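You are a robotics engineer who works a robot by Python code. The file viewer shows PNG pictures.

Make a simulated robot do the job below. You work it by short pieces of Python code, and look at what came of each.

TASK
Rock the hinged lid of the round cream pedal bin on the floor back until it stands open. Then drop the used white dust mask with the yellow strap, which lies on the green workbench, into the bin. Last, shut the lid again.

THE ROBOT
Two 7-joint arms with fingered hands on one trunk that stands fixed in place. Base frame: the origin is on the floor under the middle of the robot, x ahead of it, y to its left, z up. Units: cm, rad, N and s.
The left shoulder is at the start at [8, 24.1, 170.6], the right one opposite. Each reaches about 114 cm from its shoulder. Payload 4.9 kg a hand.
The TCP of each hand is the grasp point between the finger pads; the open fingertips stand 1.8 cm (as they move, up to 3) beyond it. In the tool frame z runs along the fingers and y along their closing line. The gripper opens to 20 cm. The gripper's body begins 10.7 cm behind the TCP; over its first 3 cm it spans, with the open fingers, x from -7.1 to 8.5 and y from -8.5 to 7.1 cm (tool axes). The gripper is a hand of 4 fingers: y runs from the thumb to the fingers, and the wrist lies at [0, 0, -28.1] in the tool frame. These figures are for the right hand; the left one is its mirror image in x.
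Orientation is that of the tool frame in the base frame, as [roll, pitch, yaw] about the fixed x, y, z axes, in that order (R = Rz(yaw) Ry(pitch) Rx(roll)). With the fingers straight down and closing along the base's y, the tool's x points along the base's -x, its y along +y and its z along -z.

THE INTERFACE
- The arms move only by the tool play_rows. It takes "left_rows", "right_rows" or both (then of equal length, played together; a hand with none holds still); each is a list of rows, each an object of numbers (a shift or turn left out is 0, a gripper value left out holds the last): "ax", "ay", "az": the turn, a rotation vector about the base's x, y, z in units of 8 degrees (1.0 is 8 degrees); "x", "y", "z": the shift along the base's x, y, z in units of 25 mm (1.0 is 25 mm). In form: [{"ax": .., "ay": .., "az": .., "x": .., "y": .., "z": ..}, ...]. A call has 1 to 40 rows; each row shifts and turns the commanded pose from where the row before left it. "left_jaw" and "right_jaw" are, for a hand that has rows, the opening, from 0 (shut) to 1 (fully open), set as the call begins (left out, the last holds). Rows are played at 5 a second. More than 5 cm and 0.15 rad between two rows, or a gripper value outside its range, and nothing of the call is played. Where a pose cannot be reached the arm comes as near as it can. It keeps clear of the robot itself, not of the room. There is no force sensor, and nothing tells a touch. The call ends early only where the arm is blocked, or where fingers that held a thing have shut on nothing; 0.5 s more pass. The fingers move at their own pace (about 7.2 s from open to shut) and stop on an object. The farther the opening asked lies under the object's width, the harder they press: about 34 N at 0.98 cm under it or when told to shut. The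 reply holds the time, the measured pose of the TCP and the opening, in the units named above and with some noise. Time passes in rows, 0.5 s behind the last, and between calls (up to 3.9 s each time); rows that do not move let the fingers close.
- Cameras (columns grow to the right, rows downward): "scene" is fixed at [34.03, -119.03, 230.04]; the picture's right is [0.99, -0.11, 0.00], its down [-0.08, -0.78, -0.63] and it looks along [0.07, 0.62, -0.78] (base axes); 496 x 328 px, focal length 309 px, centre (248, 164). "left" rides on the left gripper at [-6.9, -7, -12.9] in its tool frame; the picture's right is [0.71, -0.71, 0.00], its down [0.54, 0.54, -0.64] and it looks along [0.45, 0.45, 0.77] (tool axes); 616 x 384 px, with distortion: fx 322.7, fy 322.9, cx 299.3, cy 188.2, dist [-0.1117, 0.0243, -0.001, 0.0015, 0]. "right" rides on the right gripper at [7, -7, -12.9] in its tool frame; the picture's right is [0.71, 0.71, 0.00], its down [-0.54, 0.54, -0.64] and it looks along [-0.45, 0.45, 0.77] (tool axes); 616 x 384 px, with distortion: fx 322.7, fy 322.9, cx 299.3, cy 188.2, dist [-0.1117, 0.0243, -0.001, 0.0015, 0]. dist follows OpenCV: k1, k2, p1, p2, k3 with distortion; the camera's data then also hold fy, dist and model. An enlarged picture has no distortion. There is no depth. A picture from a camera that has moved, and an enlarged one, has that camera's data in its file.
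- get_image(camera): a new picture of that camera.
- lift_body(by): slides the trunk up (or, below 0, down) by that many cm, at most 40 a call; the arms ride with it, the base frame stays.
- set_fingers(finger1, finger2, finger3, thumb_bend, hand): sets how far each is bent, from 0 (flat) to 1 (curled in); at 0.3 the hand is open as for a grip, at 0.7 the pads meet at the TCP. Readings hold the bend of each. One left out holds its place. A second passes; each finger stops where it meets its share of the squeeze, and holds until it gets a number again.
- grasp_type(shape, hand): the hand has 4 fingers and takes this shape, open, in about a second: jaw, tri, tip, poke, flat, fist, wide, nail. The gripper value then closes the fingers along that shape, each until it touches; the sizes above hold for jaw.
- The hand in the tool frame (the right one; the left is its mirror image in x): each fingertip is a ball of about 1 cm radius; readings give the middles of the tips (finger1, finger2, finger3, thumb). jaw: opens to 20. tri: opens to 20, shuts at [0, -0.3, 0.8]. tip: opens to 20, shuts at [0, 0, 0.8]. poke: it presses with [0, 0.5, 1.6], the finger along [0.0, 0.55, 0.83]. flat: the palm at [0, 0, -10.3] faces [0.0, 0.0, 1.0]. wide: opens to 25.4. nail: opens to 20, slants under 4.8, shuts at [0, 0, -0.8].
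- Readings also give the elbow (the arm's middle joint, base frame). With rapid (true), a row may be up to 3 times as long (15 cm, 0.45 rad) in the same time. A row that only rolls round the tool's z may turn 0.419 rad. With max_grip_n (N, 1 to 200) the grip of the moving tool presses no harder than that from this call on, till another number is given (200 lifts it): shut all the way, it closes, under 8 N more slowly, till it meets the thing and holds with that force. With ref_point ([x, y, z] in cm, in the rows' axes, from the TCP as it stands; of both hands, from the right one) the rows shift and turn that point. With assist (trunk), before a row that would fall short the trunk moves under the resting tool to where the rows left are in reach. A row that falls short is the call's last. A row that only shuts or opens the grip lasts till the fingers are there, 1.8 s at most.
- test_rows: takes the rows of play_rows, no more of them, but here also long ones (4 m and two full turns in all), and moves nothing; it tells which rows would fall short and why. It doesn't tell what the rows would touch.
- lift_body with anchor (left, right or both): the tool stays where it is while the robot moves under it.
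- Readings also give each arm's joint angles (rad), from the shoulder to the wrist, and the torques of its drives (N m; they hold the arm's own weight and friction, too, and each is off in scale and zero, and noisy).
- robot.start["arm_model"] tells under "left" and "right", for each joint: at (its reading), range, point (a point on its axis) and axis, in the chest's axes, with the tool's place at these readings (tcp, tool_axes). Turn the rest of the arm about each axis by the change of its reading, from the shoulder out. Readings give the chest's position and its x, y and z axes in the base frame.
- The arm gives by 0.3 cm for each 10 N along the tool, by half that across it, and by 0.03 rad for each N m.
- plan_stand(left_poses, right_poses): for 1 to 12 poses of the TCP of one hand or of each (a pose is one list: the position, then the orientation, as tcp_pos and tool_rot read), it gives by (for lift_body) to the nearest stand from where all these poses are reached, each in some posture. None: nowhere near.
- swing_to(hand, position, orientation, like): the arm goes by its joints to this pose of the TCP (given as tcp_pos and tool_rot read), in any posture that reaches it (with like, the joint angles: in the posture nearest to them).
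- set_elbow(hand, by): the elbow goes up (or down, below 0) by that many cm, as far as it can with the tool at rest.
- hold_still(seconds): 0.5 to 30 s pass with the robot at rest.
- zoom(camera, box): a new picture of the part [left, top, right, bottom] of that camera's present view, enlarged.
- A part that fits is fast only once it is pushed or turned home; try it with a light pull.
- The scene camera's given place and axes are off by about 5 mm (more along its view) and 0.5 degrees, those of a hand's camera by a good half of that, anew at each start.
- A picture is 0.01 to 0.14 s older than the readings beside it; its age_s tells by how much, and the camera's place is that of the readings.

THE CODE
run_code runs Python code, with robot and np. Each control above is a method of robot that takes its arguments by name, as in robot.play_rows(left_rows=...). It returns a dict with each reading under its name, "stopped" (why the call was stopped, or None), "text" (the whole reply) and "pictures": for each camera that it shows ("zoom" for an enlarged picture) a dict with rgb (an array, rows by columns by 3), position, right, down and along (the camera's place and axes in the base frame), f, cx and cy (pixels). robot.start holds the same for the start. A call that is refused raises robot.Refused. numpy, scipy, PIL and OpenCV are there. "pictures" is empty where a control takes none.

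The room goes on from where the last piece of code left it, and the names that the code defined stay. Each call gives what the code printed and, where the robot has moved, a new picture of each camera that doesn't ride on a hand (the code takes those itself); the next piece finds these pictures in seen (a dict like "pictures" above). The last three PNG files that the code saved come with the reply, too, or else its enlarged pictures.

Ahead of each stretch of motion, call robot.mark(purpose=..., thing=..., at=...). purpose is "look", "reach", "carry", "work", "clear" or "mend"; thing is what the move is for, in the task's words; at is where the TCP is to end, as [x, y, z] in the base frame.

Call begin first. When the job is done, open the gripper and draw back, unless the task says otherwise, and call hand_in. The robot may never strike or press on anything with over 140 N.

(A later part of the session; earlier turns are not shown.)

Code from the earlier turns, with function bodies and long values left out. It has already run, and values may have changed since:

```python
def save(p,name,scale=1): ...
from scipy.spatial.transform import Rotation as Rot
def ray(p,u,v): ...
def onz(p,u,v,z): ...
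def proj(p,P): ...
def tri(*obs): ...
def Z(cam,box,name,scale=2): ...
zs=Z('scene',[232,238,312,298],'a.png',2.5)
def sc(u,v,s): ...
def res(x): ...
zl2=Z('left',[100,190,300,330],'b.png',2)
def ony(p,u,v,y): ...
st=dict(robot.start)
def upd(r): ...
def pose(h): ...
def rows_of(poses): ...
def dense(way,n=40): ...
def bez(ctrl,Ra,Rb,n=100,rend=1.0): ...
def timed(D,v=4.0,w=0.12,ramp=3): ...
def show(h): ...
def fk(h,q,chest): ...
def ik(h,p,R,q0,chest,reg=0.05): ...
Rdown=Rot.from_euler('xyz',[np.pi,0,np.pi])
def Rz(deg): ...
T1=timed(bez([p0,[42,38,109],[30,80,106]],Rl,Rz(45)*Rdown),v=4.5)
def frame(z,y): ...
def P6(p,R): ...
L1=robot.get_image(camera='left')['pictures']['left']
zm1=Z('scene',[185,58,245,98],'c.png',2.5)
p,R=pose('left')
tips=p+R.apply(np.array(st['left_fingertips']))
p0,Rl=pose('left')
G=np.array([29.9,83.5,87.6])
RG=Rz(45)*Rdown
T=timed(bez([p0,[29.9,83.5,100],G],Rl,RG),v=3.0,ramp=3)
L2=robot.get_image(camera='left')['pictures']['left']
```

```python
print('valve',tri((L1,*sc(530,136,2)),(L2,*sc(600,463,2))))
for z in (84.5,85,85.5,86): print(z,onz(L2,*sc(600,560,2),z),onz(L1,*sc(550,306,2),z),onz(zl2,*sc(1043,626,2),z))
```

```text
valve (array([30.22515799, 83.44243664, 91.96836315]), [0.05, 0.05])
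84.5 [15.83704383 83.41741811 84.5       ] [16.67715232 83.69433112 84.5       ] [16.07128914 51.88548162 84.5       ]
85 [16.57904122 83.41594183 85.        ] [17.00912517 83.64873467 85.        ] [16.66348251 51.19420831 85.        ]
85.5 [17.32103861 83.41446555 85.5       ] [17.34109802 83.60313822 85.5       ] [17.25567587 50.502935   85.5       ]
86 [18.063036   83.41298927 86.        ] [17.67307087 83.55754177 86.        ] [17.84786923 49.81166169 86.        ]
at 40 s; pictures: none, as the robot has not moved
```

```python
r=upd(robot.play_rows(left_rows=[{}],left_jaw=0.0,max_grip_n=8)); show('left'); print(r['text'][:300])
L3=robot.get_image(camera='left')['pictures']['left']; save(L3,'l.png',2)
```

```text
t 47.3 stopped None chest [0.37, 0.1, 170.59]
  left tcp_pos [29.74, 83.45, 88.01]
  left tool_rot [-3.14, -0.002, -2.358]
  left opening 12.23
  left bend [0.47, 0.49, 0.47, 0.44]
  left fingertips [[-6.76, -0.07, 0.83], [-0.02, 6.25, 0.81], [6.71, -0.13, 0.82], [-0.02, -7.61, 0.8]]
  left joint angles [-1.457, -0.742, 1.74, 0.73, 0.859, -1.077, 1.511]
  left joint torques [0.0, -22.54, 9.57, 5.27, 0.01, -0.28, 0.02]
  left elbow [8.76, 55.1, 138.06]
t: 47.3
left_tcp_pos: [29.74, 83.45, 88.01]
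left_tool_rot: [-3.14, -0.002, -2.358]
left_opening: 12.23
left_shape: jaw
left_bend: [0.47, 0.49, 0.47, 0.44]
left_fingertips: [[-6.76, -0.07, 0.83], [-0.02, 6.25, 0.81], [6.71, -0.13, 0.82], [-0.02, -7.61, 0.8]]
left_joint angles: [-1.457, -0.742, 1.74,
at 48 s; pictures: scene, l.png
```

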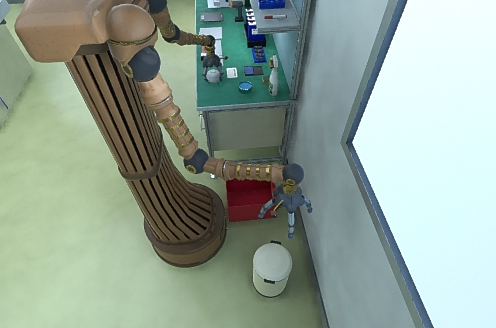

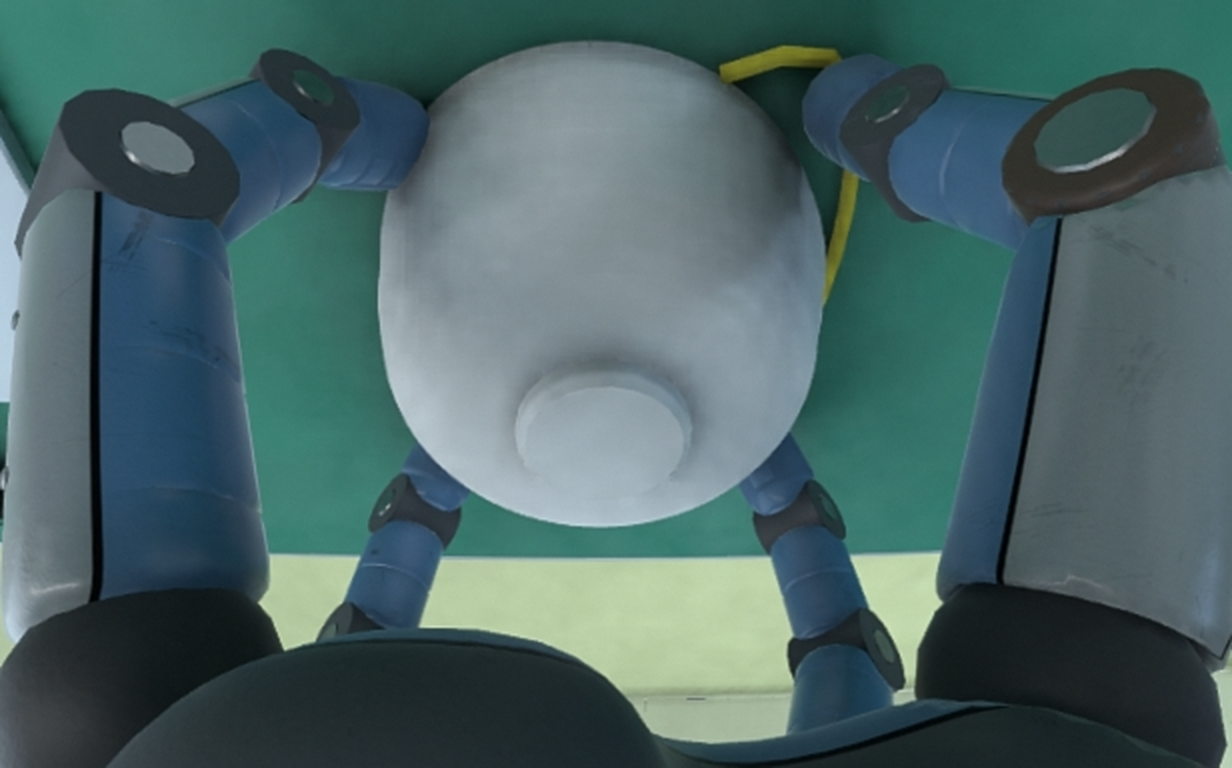

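```python
robot.mark(purpose='carry',thing='used white dust mask with the yellow strap',at=[29.8,83.4,93])
r=upd(robot.play_rows(left_rows=[dict(z=v/2.5) for v in (0.3,0.4,0.5,0.7,0.9,1.0,0.8,0.4)])); show('left')
L4=robot.get_image(camera='left')['pictures']['left']; save(L4,'l.png',2)
zm2=Z('scene',[185,50,245,90],'c.png',2.5)
```

```text
t 50.7 stopped None chest [0.28, 0.29, 170.59]
  left tcp_pos [29.96, 83.28, 92.68]
  left tool_rot [-3.14, -0.002, -2.36]
  left opening 11.59
  left bend [0.49, 0.51, 0.49, 0.44]
  left fingertips [[-6.1, -0.09, 0.81], [0.02, 5.65, 0.74], [6.22, 0.03, 0.83], [0.03, -7.36, 0.92]]
  left joint angles [-1.328, -0.75, 1.691, 0.955, 0.81, -1.206, 1.59]
  left joint torques [0.54, -26.69, 12.77, 6.73, -0.19, -0.28, 0.05]
  left elbow [4.72, 54.89, 137.85]
at 52 s; pictures: scene, l.png, c.png
```

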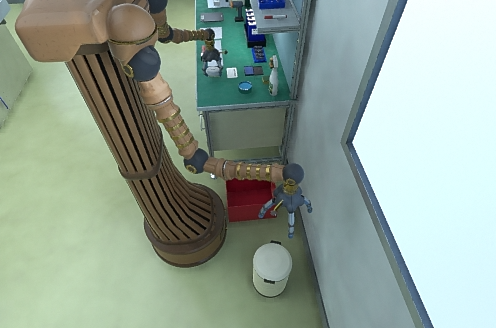

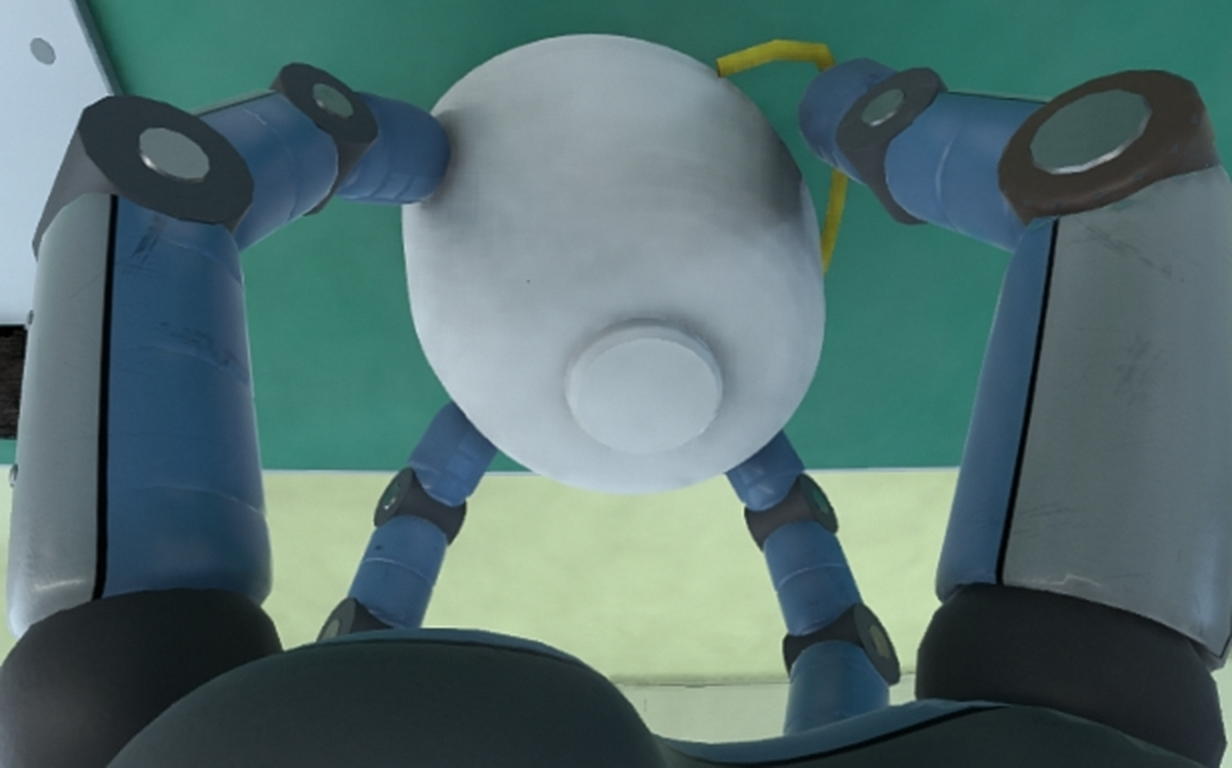

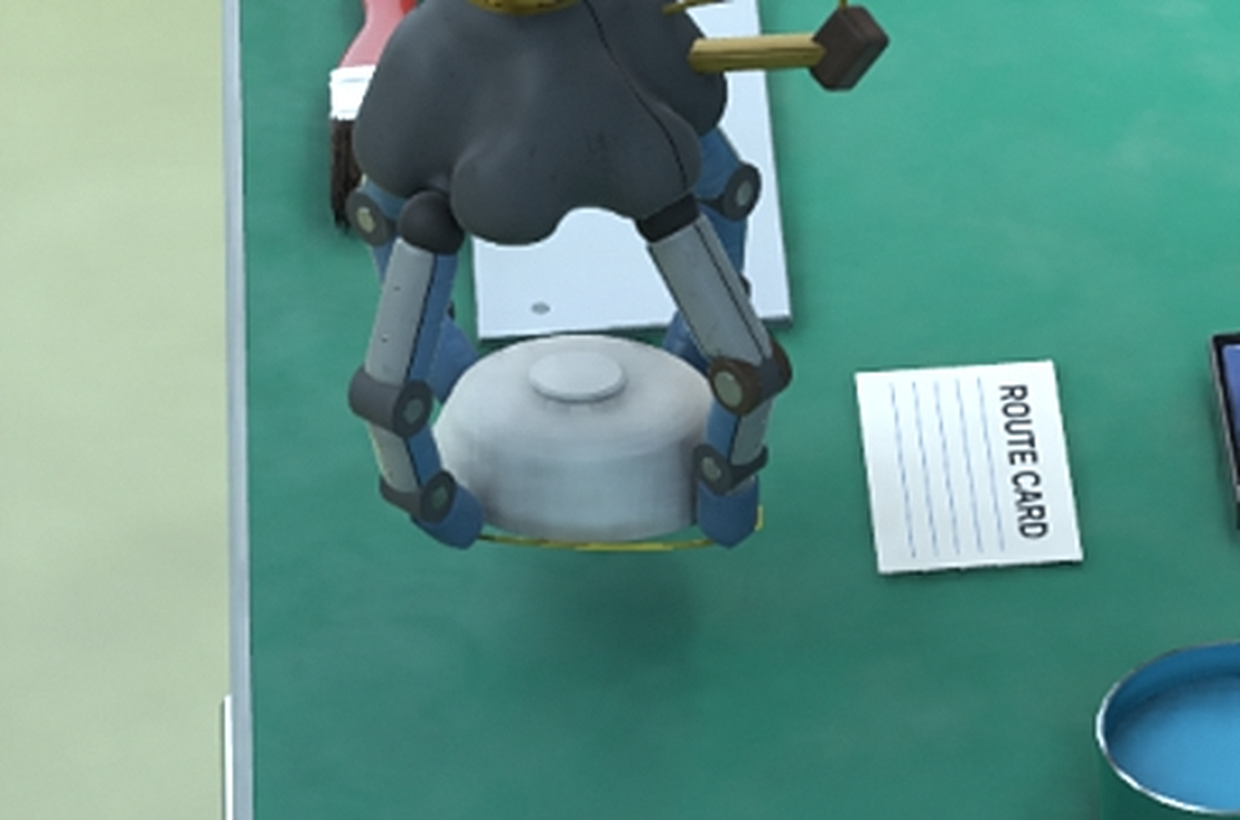

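```python
r=upd(robot.hold_still(seconds=1.0)); show('left')
L5=robot.get_image(camera='left')['pictures']['left']; save(L5,'l.png',2)
zm3=Z('scene',[185,50,245,90],'c.png',2.5)
```

```text
t 57.6 stopped None chest [0.29, 0.3, 170.59]
  left tcp_pos [29.95, 83.29, 92.68]
  left tool_rot [-3.141, -0.004, -2.358]
  left opening 11.56
  left bend [0.5, 0.51, 0.49, 0.44]
  left fingertips [[-5.99, -0.15, 0.8], [0.02, 5.65, 0.74], [6.22, 0.03, 0.83], [0.03, -7.36, 0.92]]
  left joint angles [-1.328, -0.75, 1.691, 0.955, 0.812, -1.208, 1.59]
  left joint torques [0.95, -26.15, 11.58, 7.23, -0.31, -0.24, 0.04]
  left elbow [4.72, 54.89, 137.85]
at 59 s; pictures: scene, l.png, c.png
```

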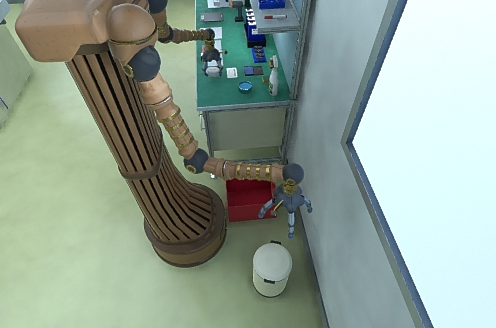

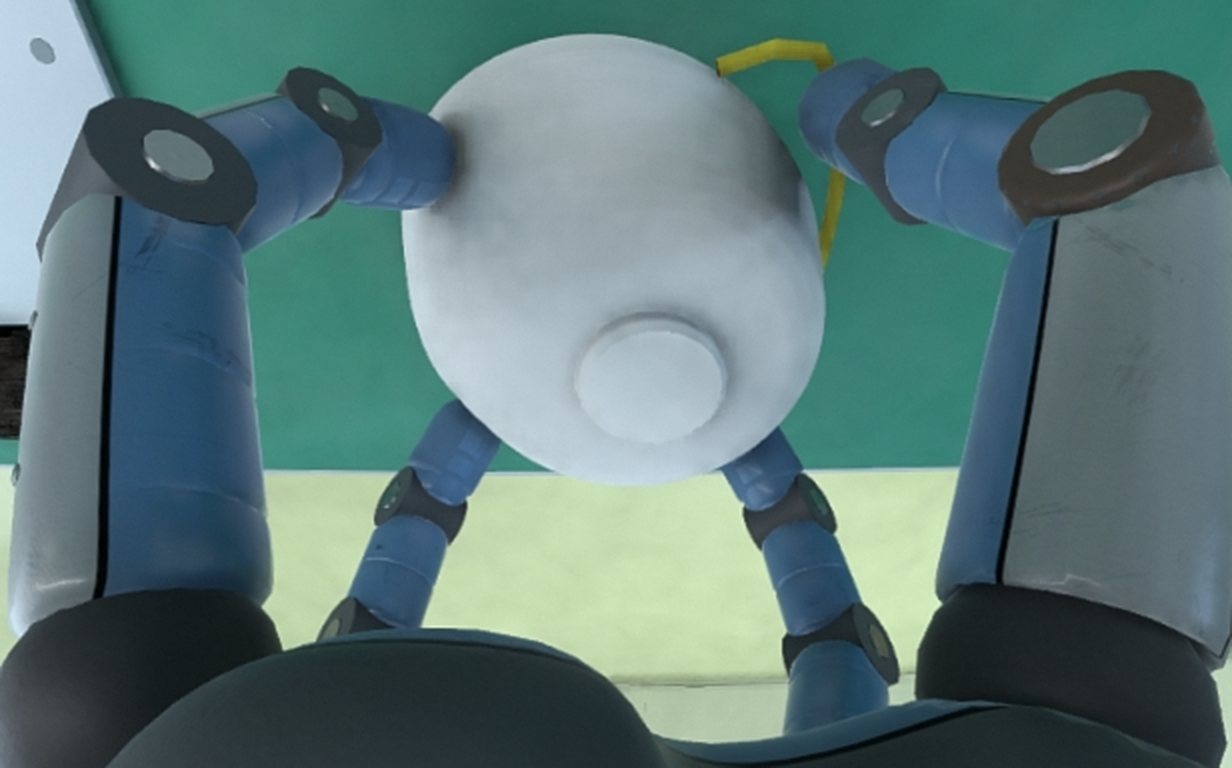

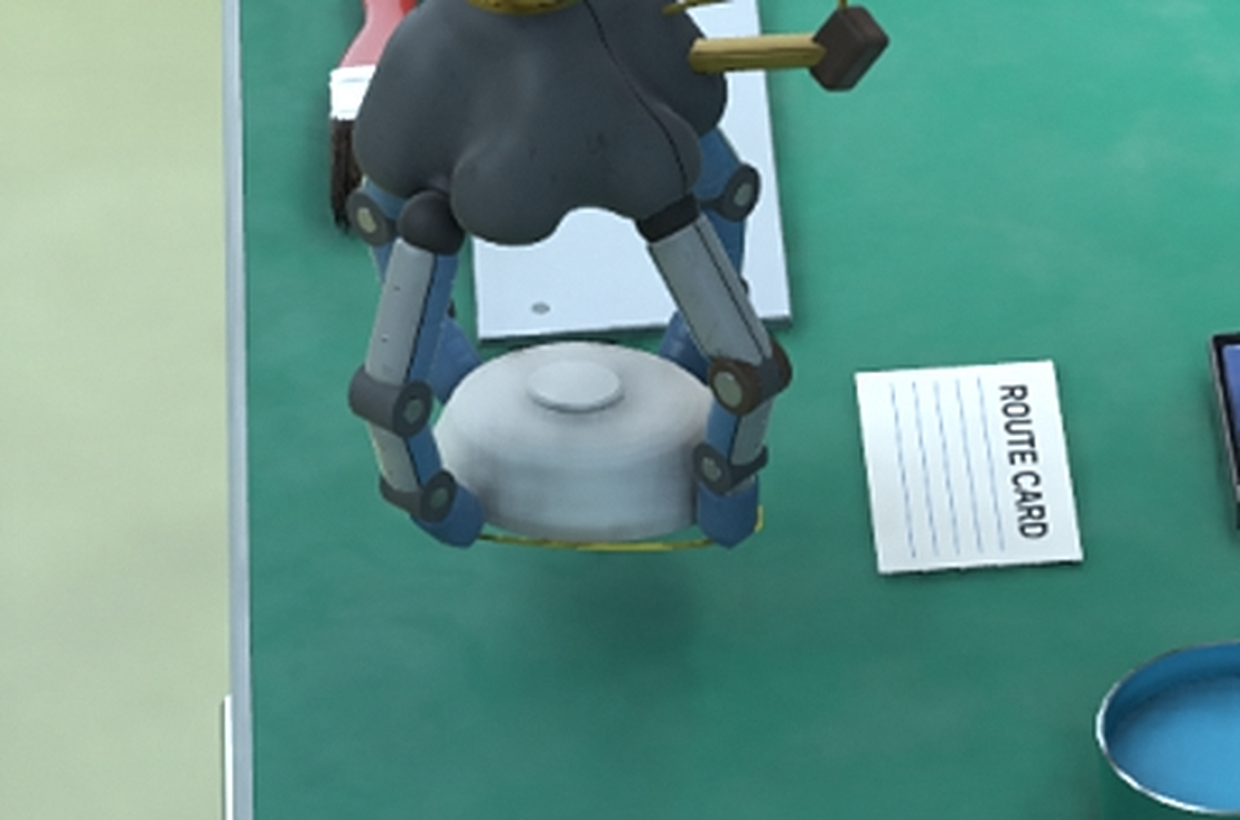

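```python
# corrected scene camera (offset seen on the fingertips)
def fixs(p):
    q=dict(p); dR=Rot.from_rotvec(np.array(p['down'])*0.0036+np.array(p['right'])*0.0008)
    for k in('right','down','along'): q[k]=dR.apply(np.array(p[k]))
    return q
print('check',tri((L1,*sc(530,136,2)),(fixs(zm1),*sc(575,262,2.5))))
print('valve4',tri((L4,*sc(643,393,2)),(fixs(zm2),*sc(577,375,2.5))))
print('valve5',tri((L5,*sc(651,385,2)),(fixs(zm3),*sc(574,383,2.5))))
print('strap5',tri((L5,*sc(824,48,2)),(fixs(zm3),*sc(760,528,2.5))))
L6=robot.get_image(camera='left')['pictures']['left']; save(L6,'l.png',2)
zl6=Z('left',[150,0,450,280],'b.png',2)
zm4=Z('scene',[195,58,230,88],'c.png',2.5)
```

```text
check (array([30.03750567, 83.54022471, 91.88601257]), [0.14, 0.14])
valve4 (array([30.29841127, 82.39224754, 94.73622651]), [0.16, 0.16])
valve5 (array([30.21566872, 82.22101665, 94.47068997]), [0.23, 0.23])
strap5 (array([36.49322168, 78.46876097, 90.58639799]), [0.15, 0.15])
at 65 s; pictures: l.png, b.png, c.png
```

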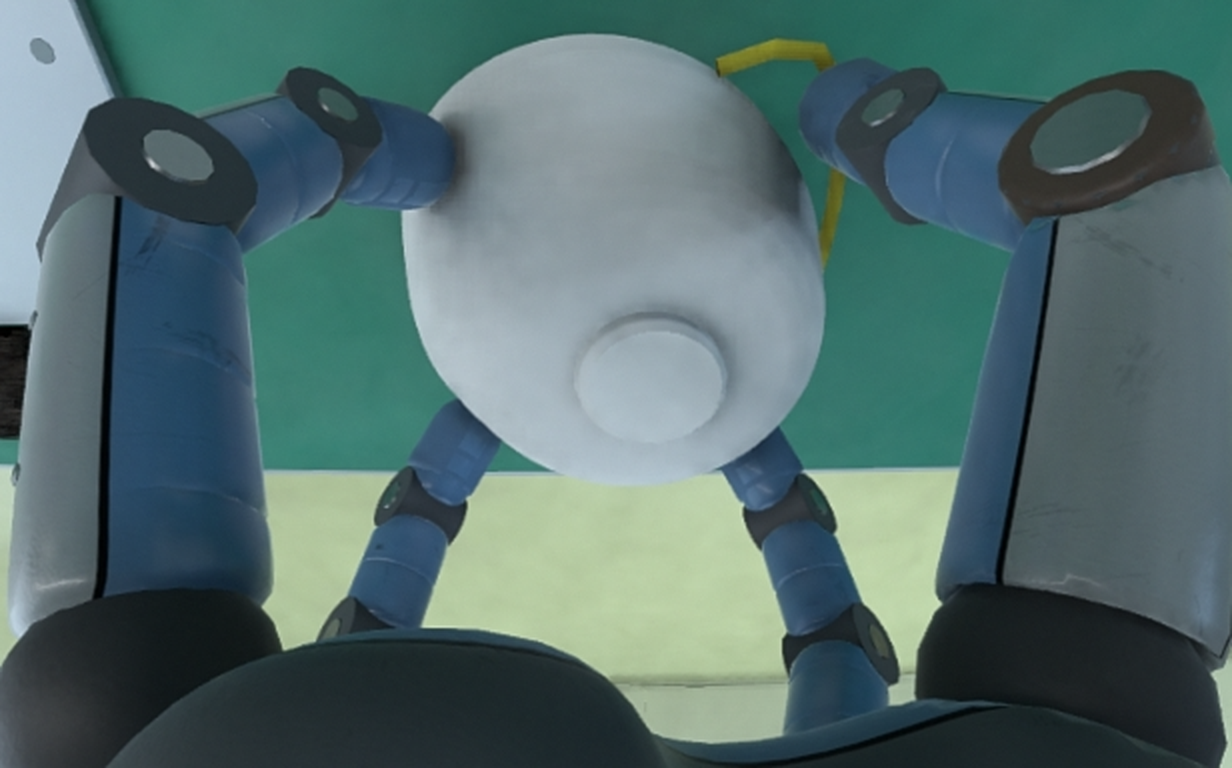

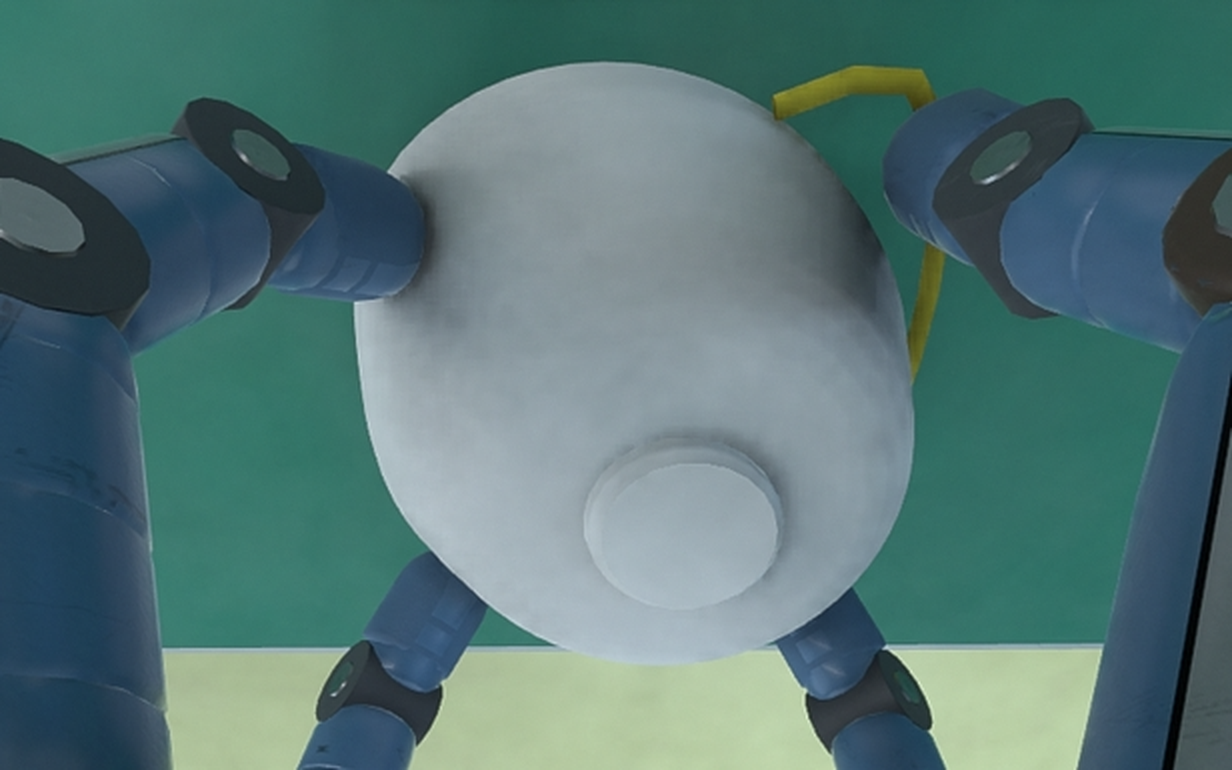

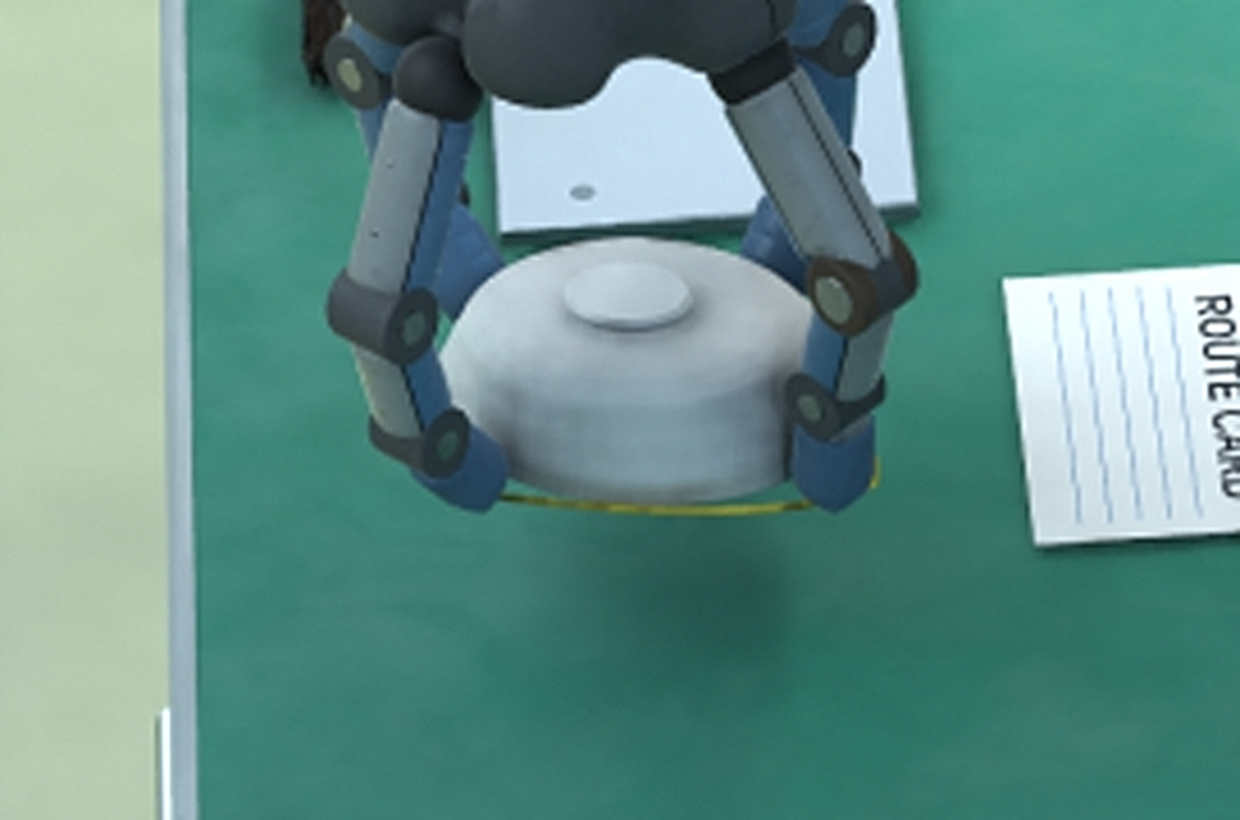

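```python
ang=np.radians(71.5); er=np.array([np.cos(ang),np.sin(ang),0]); ez=np.array([0,0,1.]); ea=np.cross(er,ez)
C=np.array([58.6,-45.4,0]); H=C-13.4*er+34*ez
def Ra(d): return Rot.from_rotvec(ea*np.radians(d))
def Rhand(phi,beta):
    b=np.radians(beta); return Ra(phi)*frame(np.sin(b)*ea-np.cos(b)*er,-ez)
ch=np.array([0.5,-0.2,100.6])
for beta in (15,25,35):
    q=np.array(st['right_joint angles']); print('beta',beta)
    for th in (0,25,50,75,105):
        P=H+Ra(th).apply(27.5*er); R=Rhand(20+th*0.65,beta)
        q,e=ik('right',P,R,q,ch); pts=fk('right',q,ch)[2]
        print(th,np.round(P,1),np.round(q,2),round(e,2),'elb',np.round(pts[3]),'wr',np.round(pts[5]))
    print(robot.plan_stand(right_poses=[P6(H+Ra(th).apply(27.5*er),Rhand(20+th*0.65,beta)) for th in (0,25,50,75,105)])['text'])
p0,Rl=pose('left')
Rw=Rot.from_euler('y',-20,degrees=True)*Rz(0)*Rdown
Tc=timed(bez([p0,[30,83.3,108],[38,60,112],[56,20,114]],Rl,Rw),v=3.5,ramp=4)
print(len(Tc),Rw.apply([0,0,1]),robot.test_rows(left_rows=rows_of(Tc))['text'])
L7=robot.get_image(camera='left')['pictures']['left']; save(L7,'l.png',2)
```

```text
beta 15
0 [ 63.1 -32.   34. ] [ 0.05  0.49 -0.76  0.79 -0.67 -1.91 -0.89] 0.0 elb [ 31. -22.  62.] wr [64. -6. 43.]
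25 [ 62.3 -34.5  45.6] [ 0.33  0.29 -0.71  1.52 -0.79 -1.99 -1.3 ] 0.0 elb [ 24. -27.  59.] wr [ 62. -11.  62.]
50 [ 60.  -41.3  55.1] [ 0.34  0.23 -0.41  1.93 -0.68 -2.01 -1.62] 0.0 elb [ 21. -27.  58.] wr [ 58. -23.  77.]
75 [ 56.6 -51.4  60.6] [-0.06  0.3   0.45  2.11 -0.52 -2.01 -2.01] 0.0 elb [ 25. -25.  59.] wr [ 53. -40.  86.]
105 [ 52.1 -64.9  60.6] [-0.04  0.68  1.1   1.96 -0.5  -2.01 -2.56] 0.0 elb [ 38. -27.  67.] wr [ 45. -62.  88.]
by: None
beta 25
0 [ 63.1 -32.   34. ] [ 0.17  0.36 -0.84  0.99 -0.85 -1.83 -0.97] 0.0 elb [ 26. -24.  60.] wr [59. -6. 43.]
25 [ 62.3 -34.5  45.6] [ 0.4   0.17 -0.75  1.63 -0.91 -1.81 -1.34] 0.0 elb [ 19. -26.  57.] wr [ 58. -11.  61.]
50 [ 60.  -41.3  55.1] [ 0.55  0.12 -0.62  2.04 -0.69 -1.83 -1.62] 0.0 elb [ 17. -27.  57.] wr [ 54. -23.  75.]
75 [ 56.6 -51.4  60.6] [ 0.73  0.18 -0.42  2.21 -0.29 -1.91 -1.8 ] 0.0 elb [ 18. -31.  57.] wr [ 48. -39.  84.]
105 [ 52.1 -64.9  60.6] [ 0.95  0.31 -0.14  2.06  0.23 -1.96 -1.93] 0.0 elb [ 19. -38.  59.] wr [ 41. -60.  86.]
by: -70.0
beta 35
0 [ 63.1 -32.   34. ] [ 0.3   0.23 -0.89  1.13 -1.06 -1.67 -1.03] 0.0 elb [ 21. -25.  58.] wr [55. -6. 42.]
25 [ 62.3 -34.5  45.6] [ 0.46  0.03 -0.75  1.72 -1.03 -1.57 -1.38] 0.0 elb [ 13. -24.  56.] wr [ 53. -12.  59.]
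50 [ 60.  -41.3  55.1] [ 0.59 -0.01 -0.61  2.12 -0.73 -1.58 -1.65] 0.0 elb [ 11. -24.  56.] wr [ 49. -23.  73.]
75 [ 56.6 -51.4  60.6] [ 0.79  0.05 -0.42  2.29 -0.26 -1.69 -1.84] 0.0 elb [ 13. -27.  56.] wr [ 44. -38.  82.]
105 [ 52.1 -64.9  60.6] [ 1.02  0.21 -0.16  2.14  0.31 -1.78 -1.96] 0.0 elb [ 15. -35.  58.] wr [ 37. -59.  84.]
by: -70.0
27 [ 3.42020143e-01  1.22464680e-16 -9.39692621e-01] every row is in reach
left fingertips at the last pose, as now bent (base frame): [[61.7, 19.8, 115.4], [56.1, 25.6, 113.4], [50.3, 19.9, 111.2], [56.2, 12.5, 113.2]]
at 72 s; pictures: scene, l.png
```

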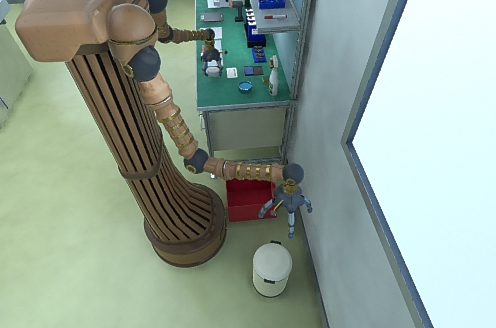

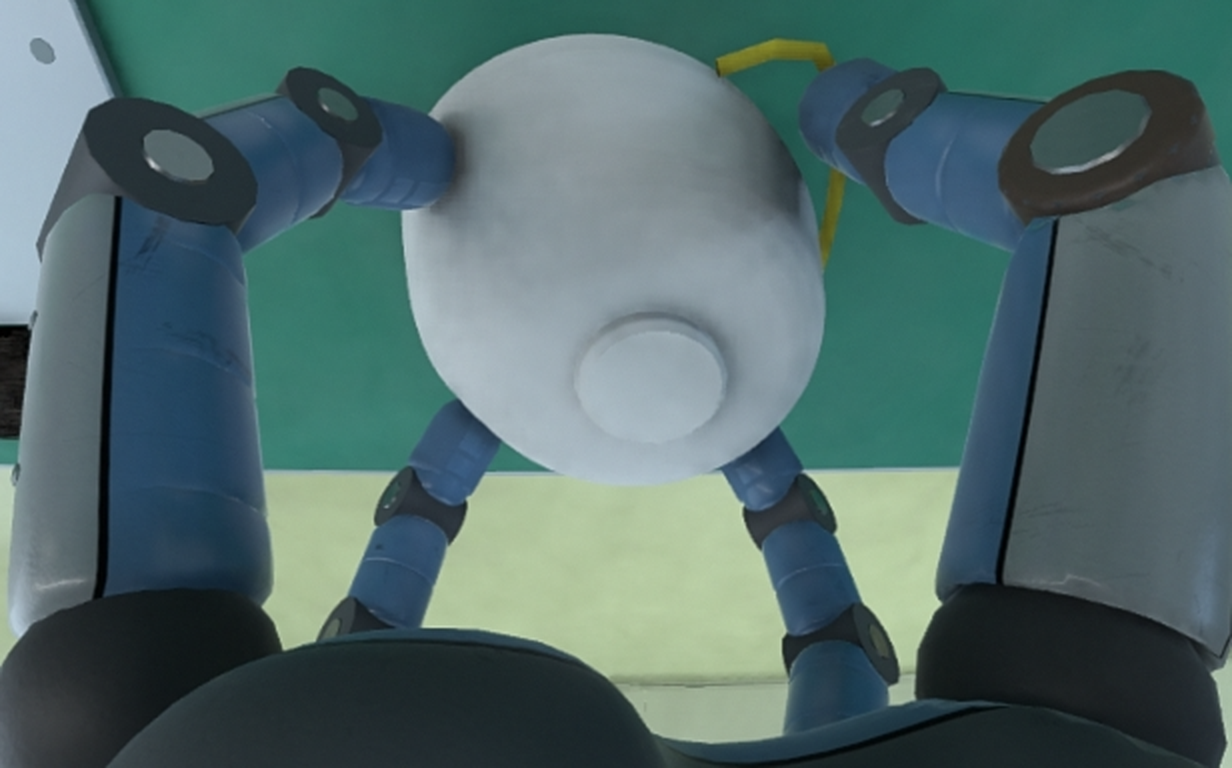

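```python
p0,Rl=pose('left')
Rw=Rot.from_euler('y',-20,degrees=True)*Rz(10)*Rdown
W=[58,26,114]
Tc=timed(bez([p0,[30,83.3,108],[34,52,110],W],Rl,Rw),v=3.5,ramp=4)
robot.mark(purpose='carry',thing='used white dust mask with the yellow strap',at=W)
r=upd(robot.play_rows(left_rows=rows_of(Tc))); show('left')
L8=robot.get_image(camera='left')['pictures']['left']; save(L8,'l.png',2)
```

```text
t 78.3 stopped None chest [0.54, -0.21, 170.66]
  left tcp_pos [57.89, 25.84, 113.67]
  left tool_rot [-3.076, 0.347, -2.955]
  left opening 11.56
  left bend [0.5, 0.51, 0.49, 0.44]
  left fingertips [[-5.99, -0.15, 0.8], [-0.01, 5.58, 0.71], [6.22, 0.03, 0.83], [0.03, -7.36, 0.92]]
  left joint angles [-1.061, -0.143, 1.019, 2.101, 0.101, -1.669, 1.843]
  left joint torques [1.2, 4.96, 5.68, 12.03, -0.26, 0.59, 0.05]
  left elbow [8.91, 29.39, 125.82]
at 79 s; pictures: scene, l.png
```

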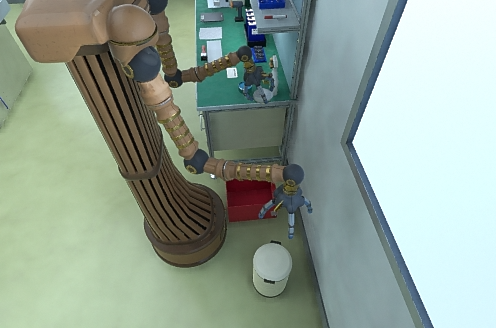

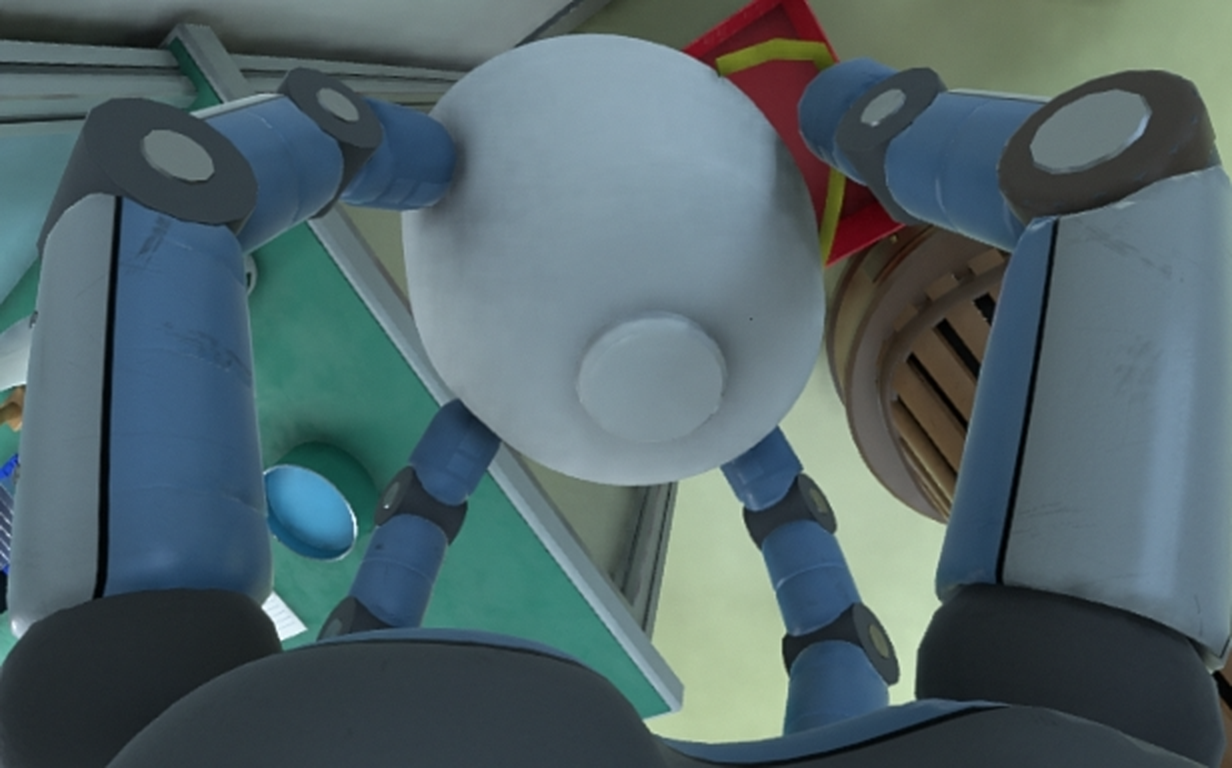

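```python
BETA=28
Rg=Rhand(20,BETA); Ppre=H+27.5*er-8*Rg.apply([0,0,1])
p0,Rr=pose('right')
Tr=timed(bez([p0,Ppre+[0,0,70]],Rr,Rg),v=3.5,w=0.075,ramp=3)
t=robot.test_rows(right_rows=rows_of(Tr))['text']; print(len(Tr),Ppre,t)
if t.startswith('every row'):
    robot.mark(purpose='reach',thing='hinged lid of the pedal bin',at=Ppre.tolist())
    r=upd(robot.grasp_type(shape='tip',hand='right'))
    r=upd(robot.play_rows(right_rows=rows_of(Tr),right_jaw=0.2)); show('right')
    R1=robot.get_image(camera='right')['pictures']['right']
    r=upd(robot.lift_body(by=-40)); show('right'); show('left')
    R2=robot.get_image(camera='right')['pictures']['right']; save(R2,'r.png',2)
```

```text
21 [ 61.61844745 -24.54232429  36.4158869 ] every row is in reach
right fingertips at the last pose, as now bent (base frame): [[51.1, -26.8, 104.6], [62.9, -21.8, 96.1], [72.4, -23.7, 108.1], [60.5, -28.8, 116.7]]
t 90.1 stopped None chest [0.65, 0.09, 170.53]
  right tcp_pos [61.72, -24.44, 106.61]
  right tool_rot [-1.883, 0.156, -3.0]
  right opening 4.05
  right bend [0.0, 0.62, 0.0, 0.62]
  right fingertips [[14.65, -0.02, -1.27], [-0.05, 2.96, 0.81], [-14.53, 0.03, -1.32], [0.04, -2.99, 0.76]]
  right joint angles [0.017, 0.312, -0.75, 1.098, -0.92, -1.923, -1.018]
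  right joint torques [0.58, 22.0, 2.19, 10.4, -1.77, -0.75, -0.04]
  right elbow [24.82, -21.54, 129.07]
t 96.2 stopped None chest [0.43, -0.03, 130.55]
  right tcp_pos [61.66, -24.41, 66.81]
  right tool_rot [-1.882, 0.155, -3.0]
  right opening 4.05
  right bend [0.0, 0.62, 0.0, 0.62]
  right fingertips [[14.65, -0.02, -1.27], [-0.05, 2.96, 0.81], [-14.53, 0.03, -1.32], [0.04, -2.99, 0.76]]
  right joint angles [0.035, 0.319, -0.782, 1.098, -0.904, -1.93, -1.012]
  right joint torques [-0.06, 22.25, 2.59, 10.52, -1.83, -0.86, -0.05]
  right elbow [24.76, -21.92, 89.1]
t 96.2 stopped None chest [0.43, -0.03, 130.55]
  left tcp_pos [57.8, 25.98, 73.81]
  left tool_rot [-3.071, 0.345, -2.954]
  left opening 11.56
  left bend [0.5, 0.51, 0.49, 0.44]
  left fingertips [[-5.99, -0.15, 0.8], [-0.01, 5.58, 0.71], [6.22, 0.03, 0.83], [0.03, -7.36, 0.92]]
  left joint angles [-1.061, -0.14, 1.021, 2.103, 0.099, -1.672, 1.841]
  left joint torques [0.49, 4.89, 5.17, 11.94, -0.18, 0.5, 0.14]
  left elbow [9.09, 29.66, 86.16]
at 97 s; pictures: scene, r.png
```

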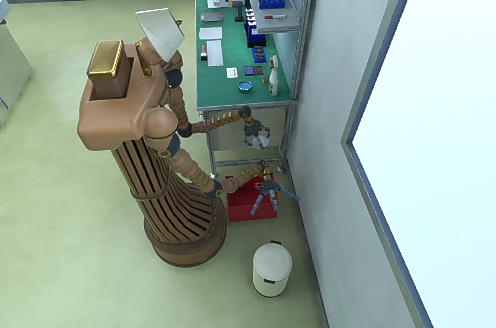

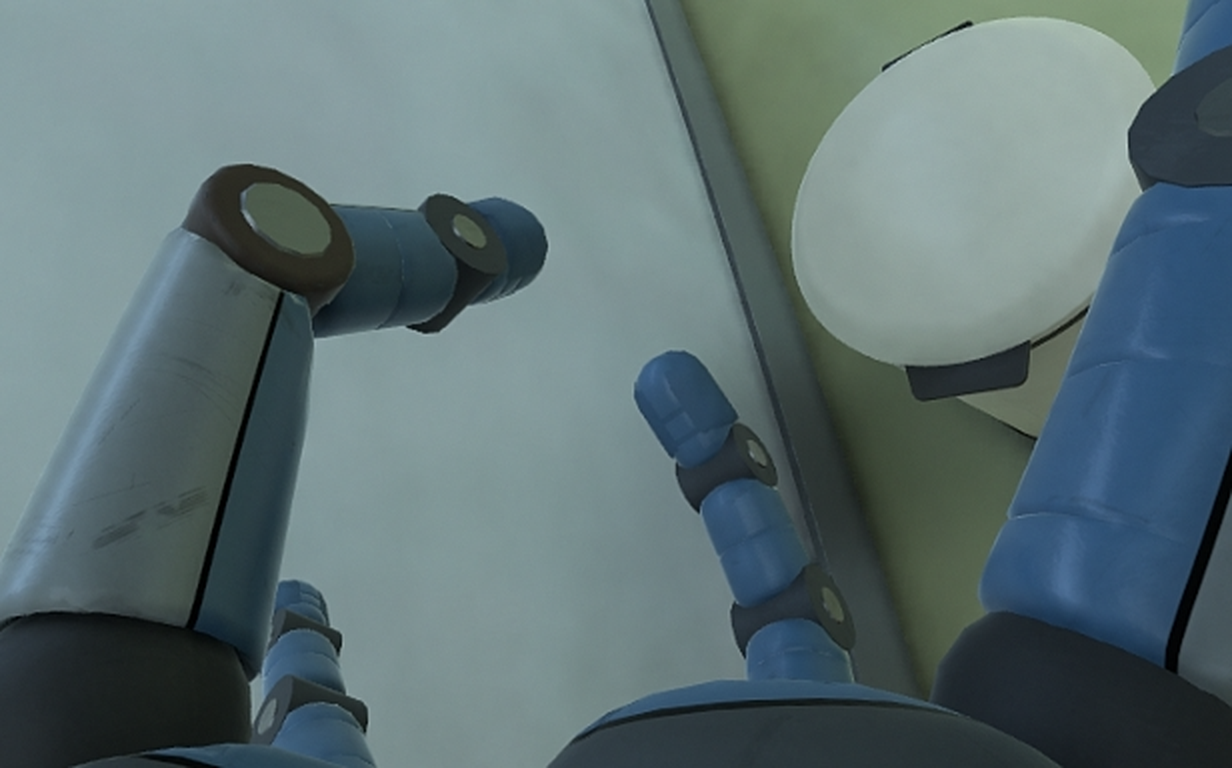

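```python
zr2=Z('right',[385,0,600,225],'b.png',2.5)
zr2b=Z('right',[440,150,550,220],'c.png',2)
zs2=Z('scene',[235,155,325,225],'a.png',2.5)
p,R=pose('right'); tips=p+R.apply(np.array(st['right_fingertips'])); print(tips, (proj(zs2,tips)+.5)*2.5, (proj(fixs(zs2),tips)+.5)*2.5, (proj(R2,tips)+.5)*2)
print(tri((fixs(zs),*sc(607,28,2.5)),(R2,*sc(1026,385,2))))
print(tri((fixs(zs),*sc(745,54,2.5)),(R2,*sc(915,402,2))))
```

```text
[[ 47.09838961 -25.27067546  64.95136052]
 [ 62.1583851  -24.20231575  63.78862953]
 [ 75.63610509 -21.13917833  69.42427085]
 [ 61.45271786 -26.09516194  69.38615282]] [[303.74772061 672.0999816 ]
 [585.43222207 638.6346507 ]
 [838.89107051 508.48082904]
 [585.90141571 616.11504361]] [[290.70942924 675.04055638]
 [572.31945293 641.41951784]
 [825.56009422 511.18031127]
 [572.7867337  618.90192093]] [[1296.58673251 -149.98616246]
 [ 673.76851505  391.09922051]
 [ 307.65430461  605.57300799]
 [ 513.24967623  257.42550458]]
(array([ 59.72886691, -30.54054939,  34.68280971]), [0.22, 0.22])
(array([ 66.27784285, -32.70697749,  34.77152566]), [0.21, 0.21])
at 103 s; pictures: b.png, c.png, a.png
```

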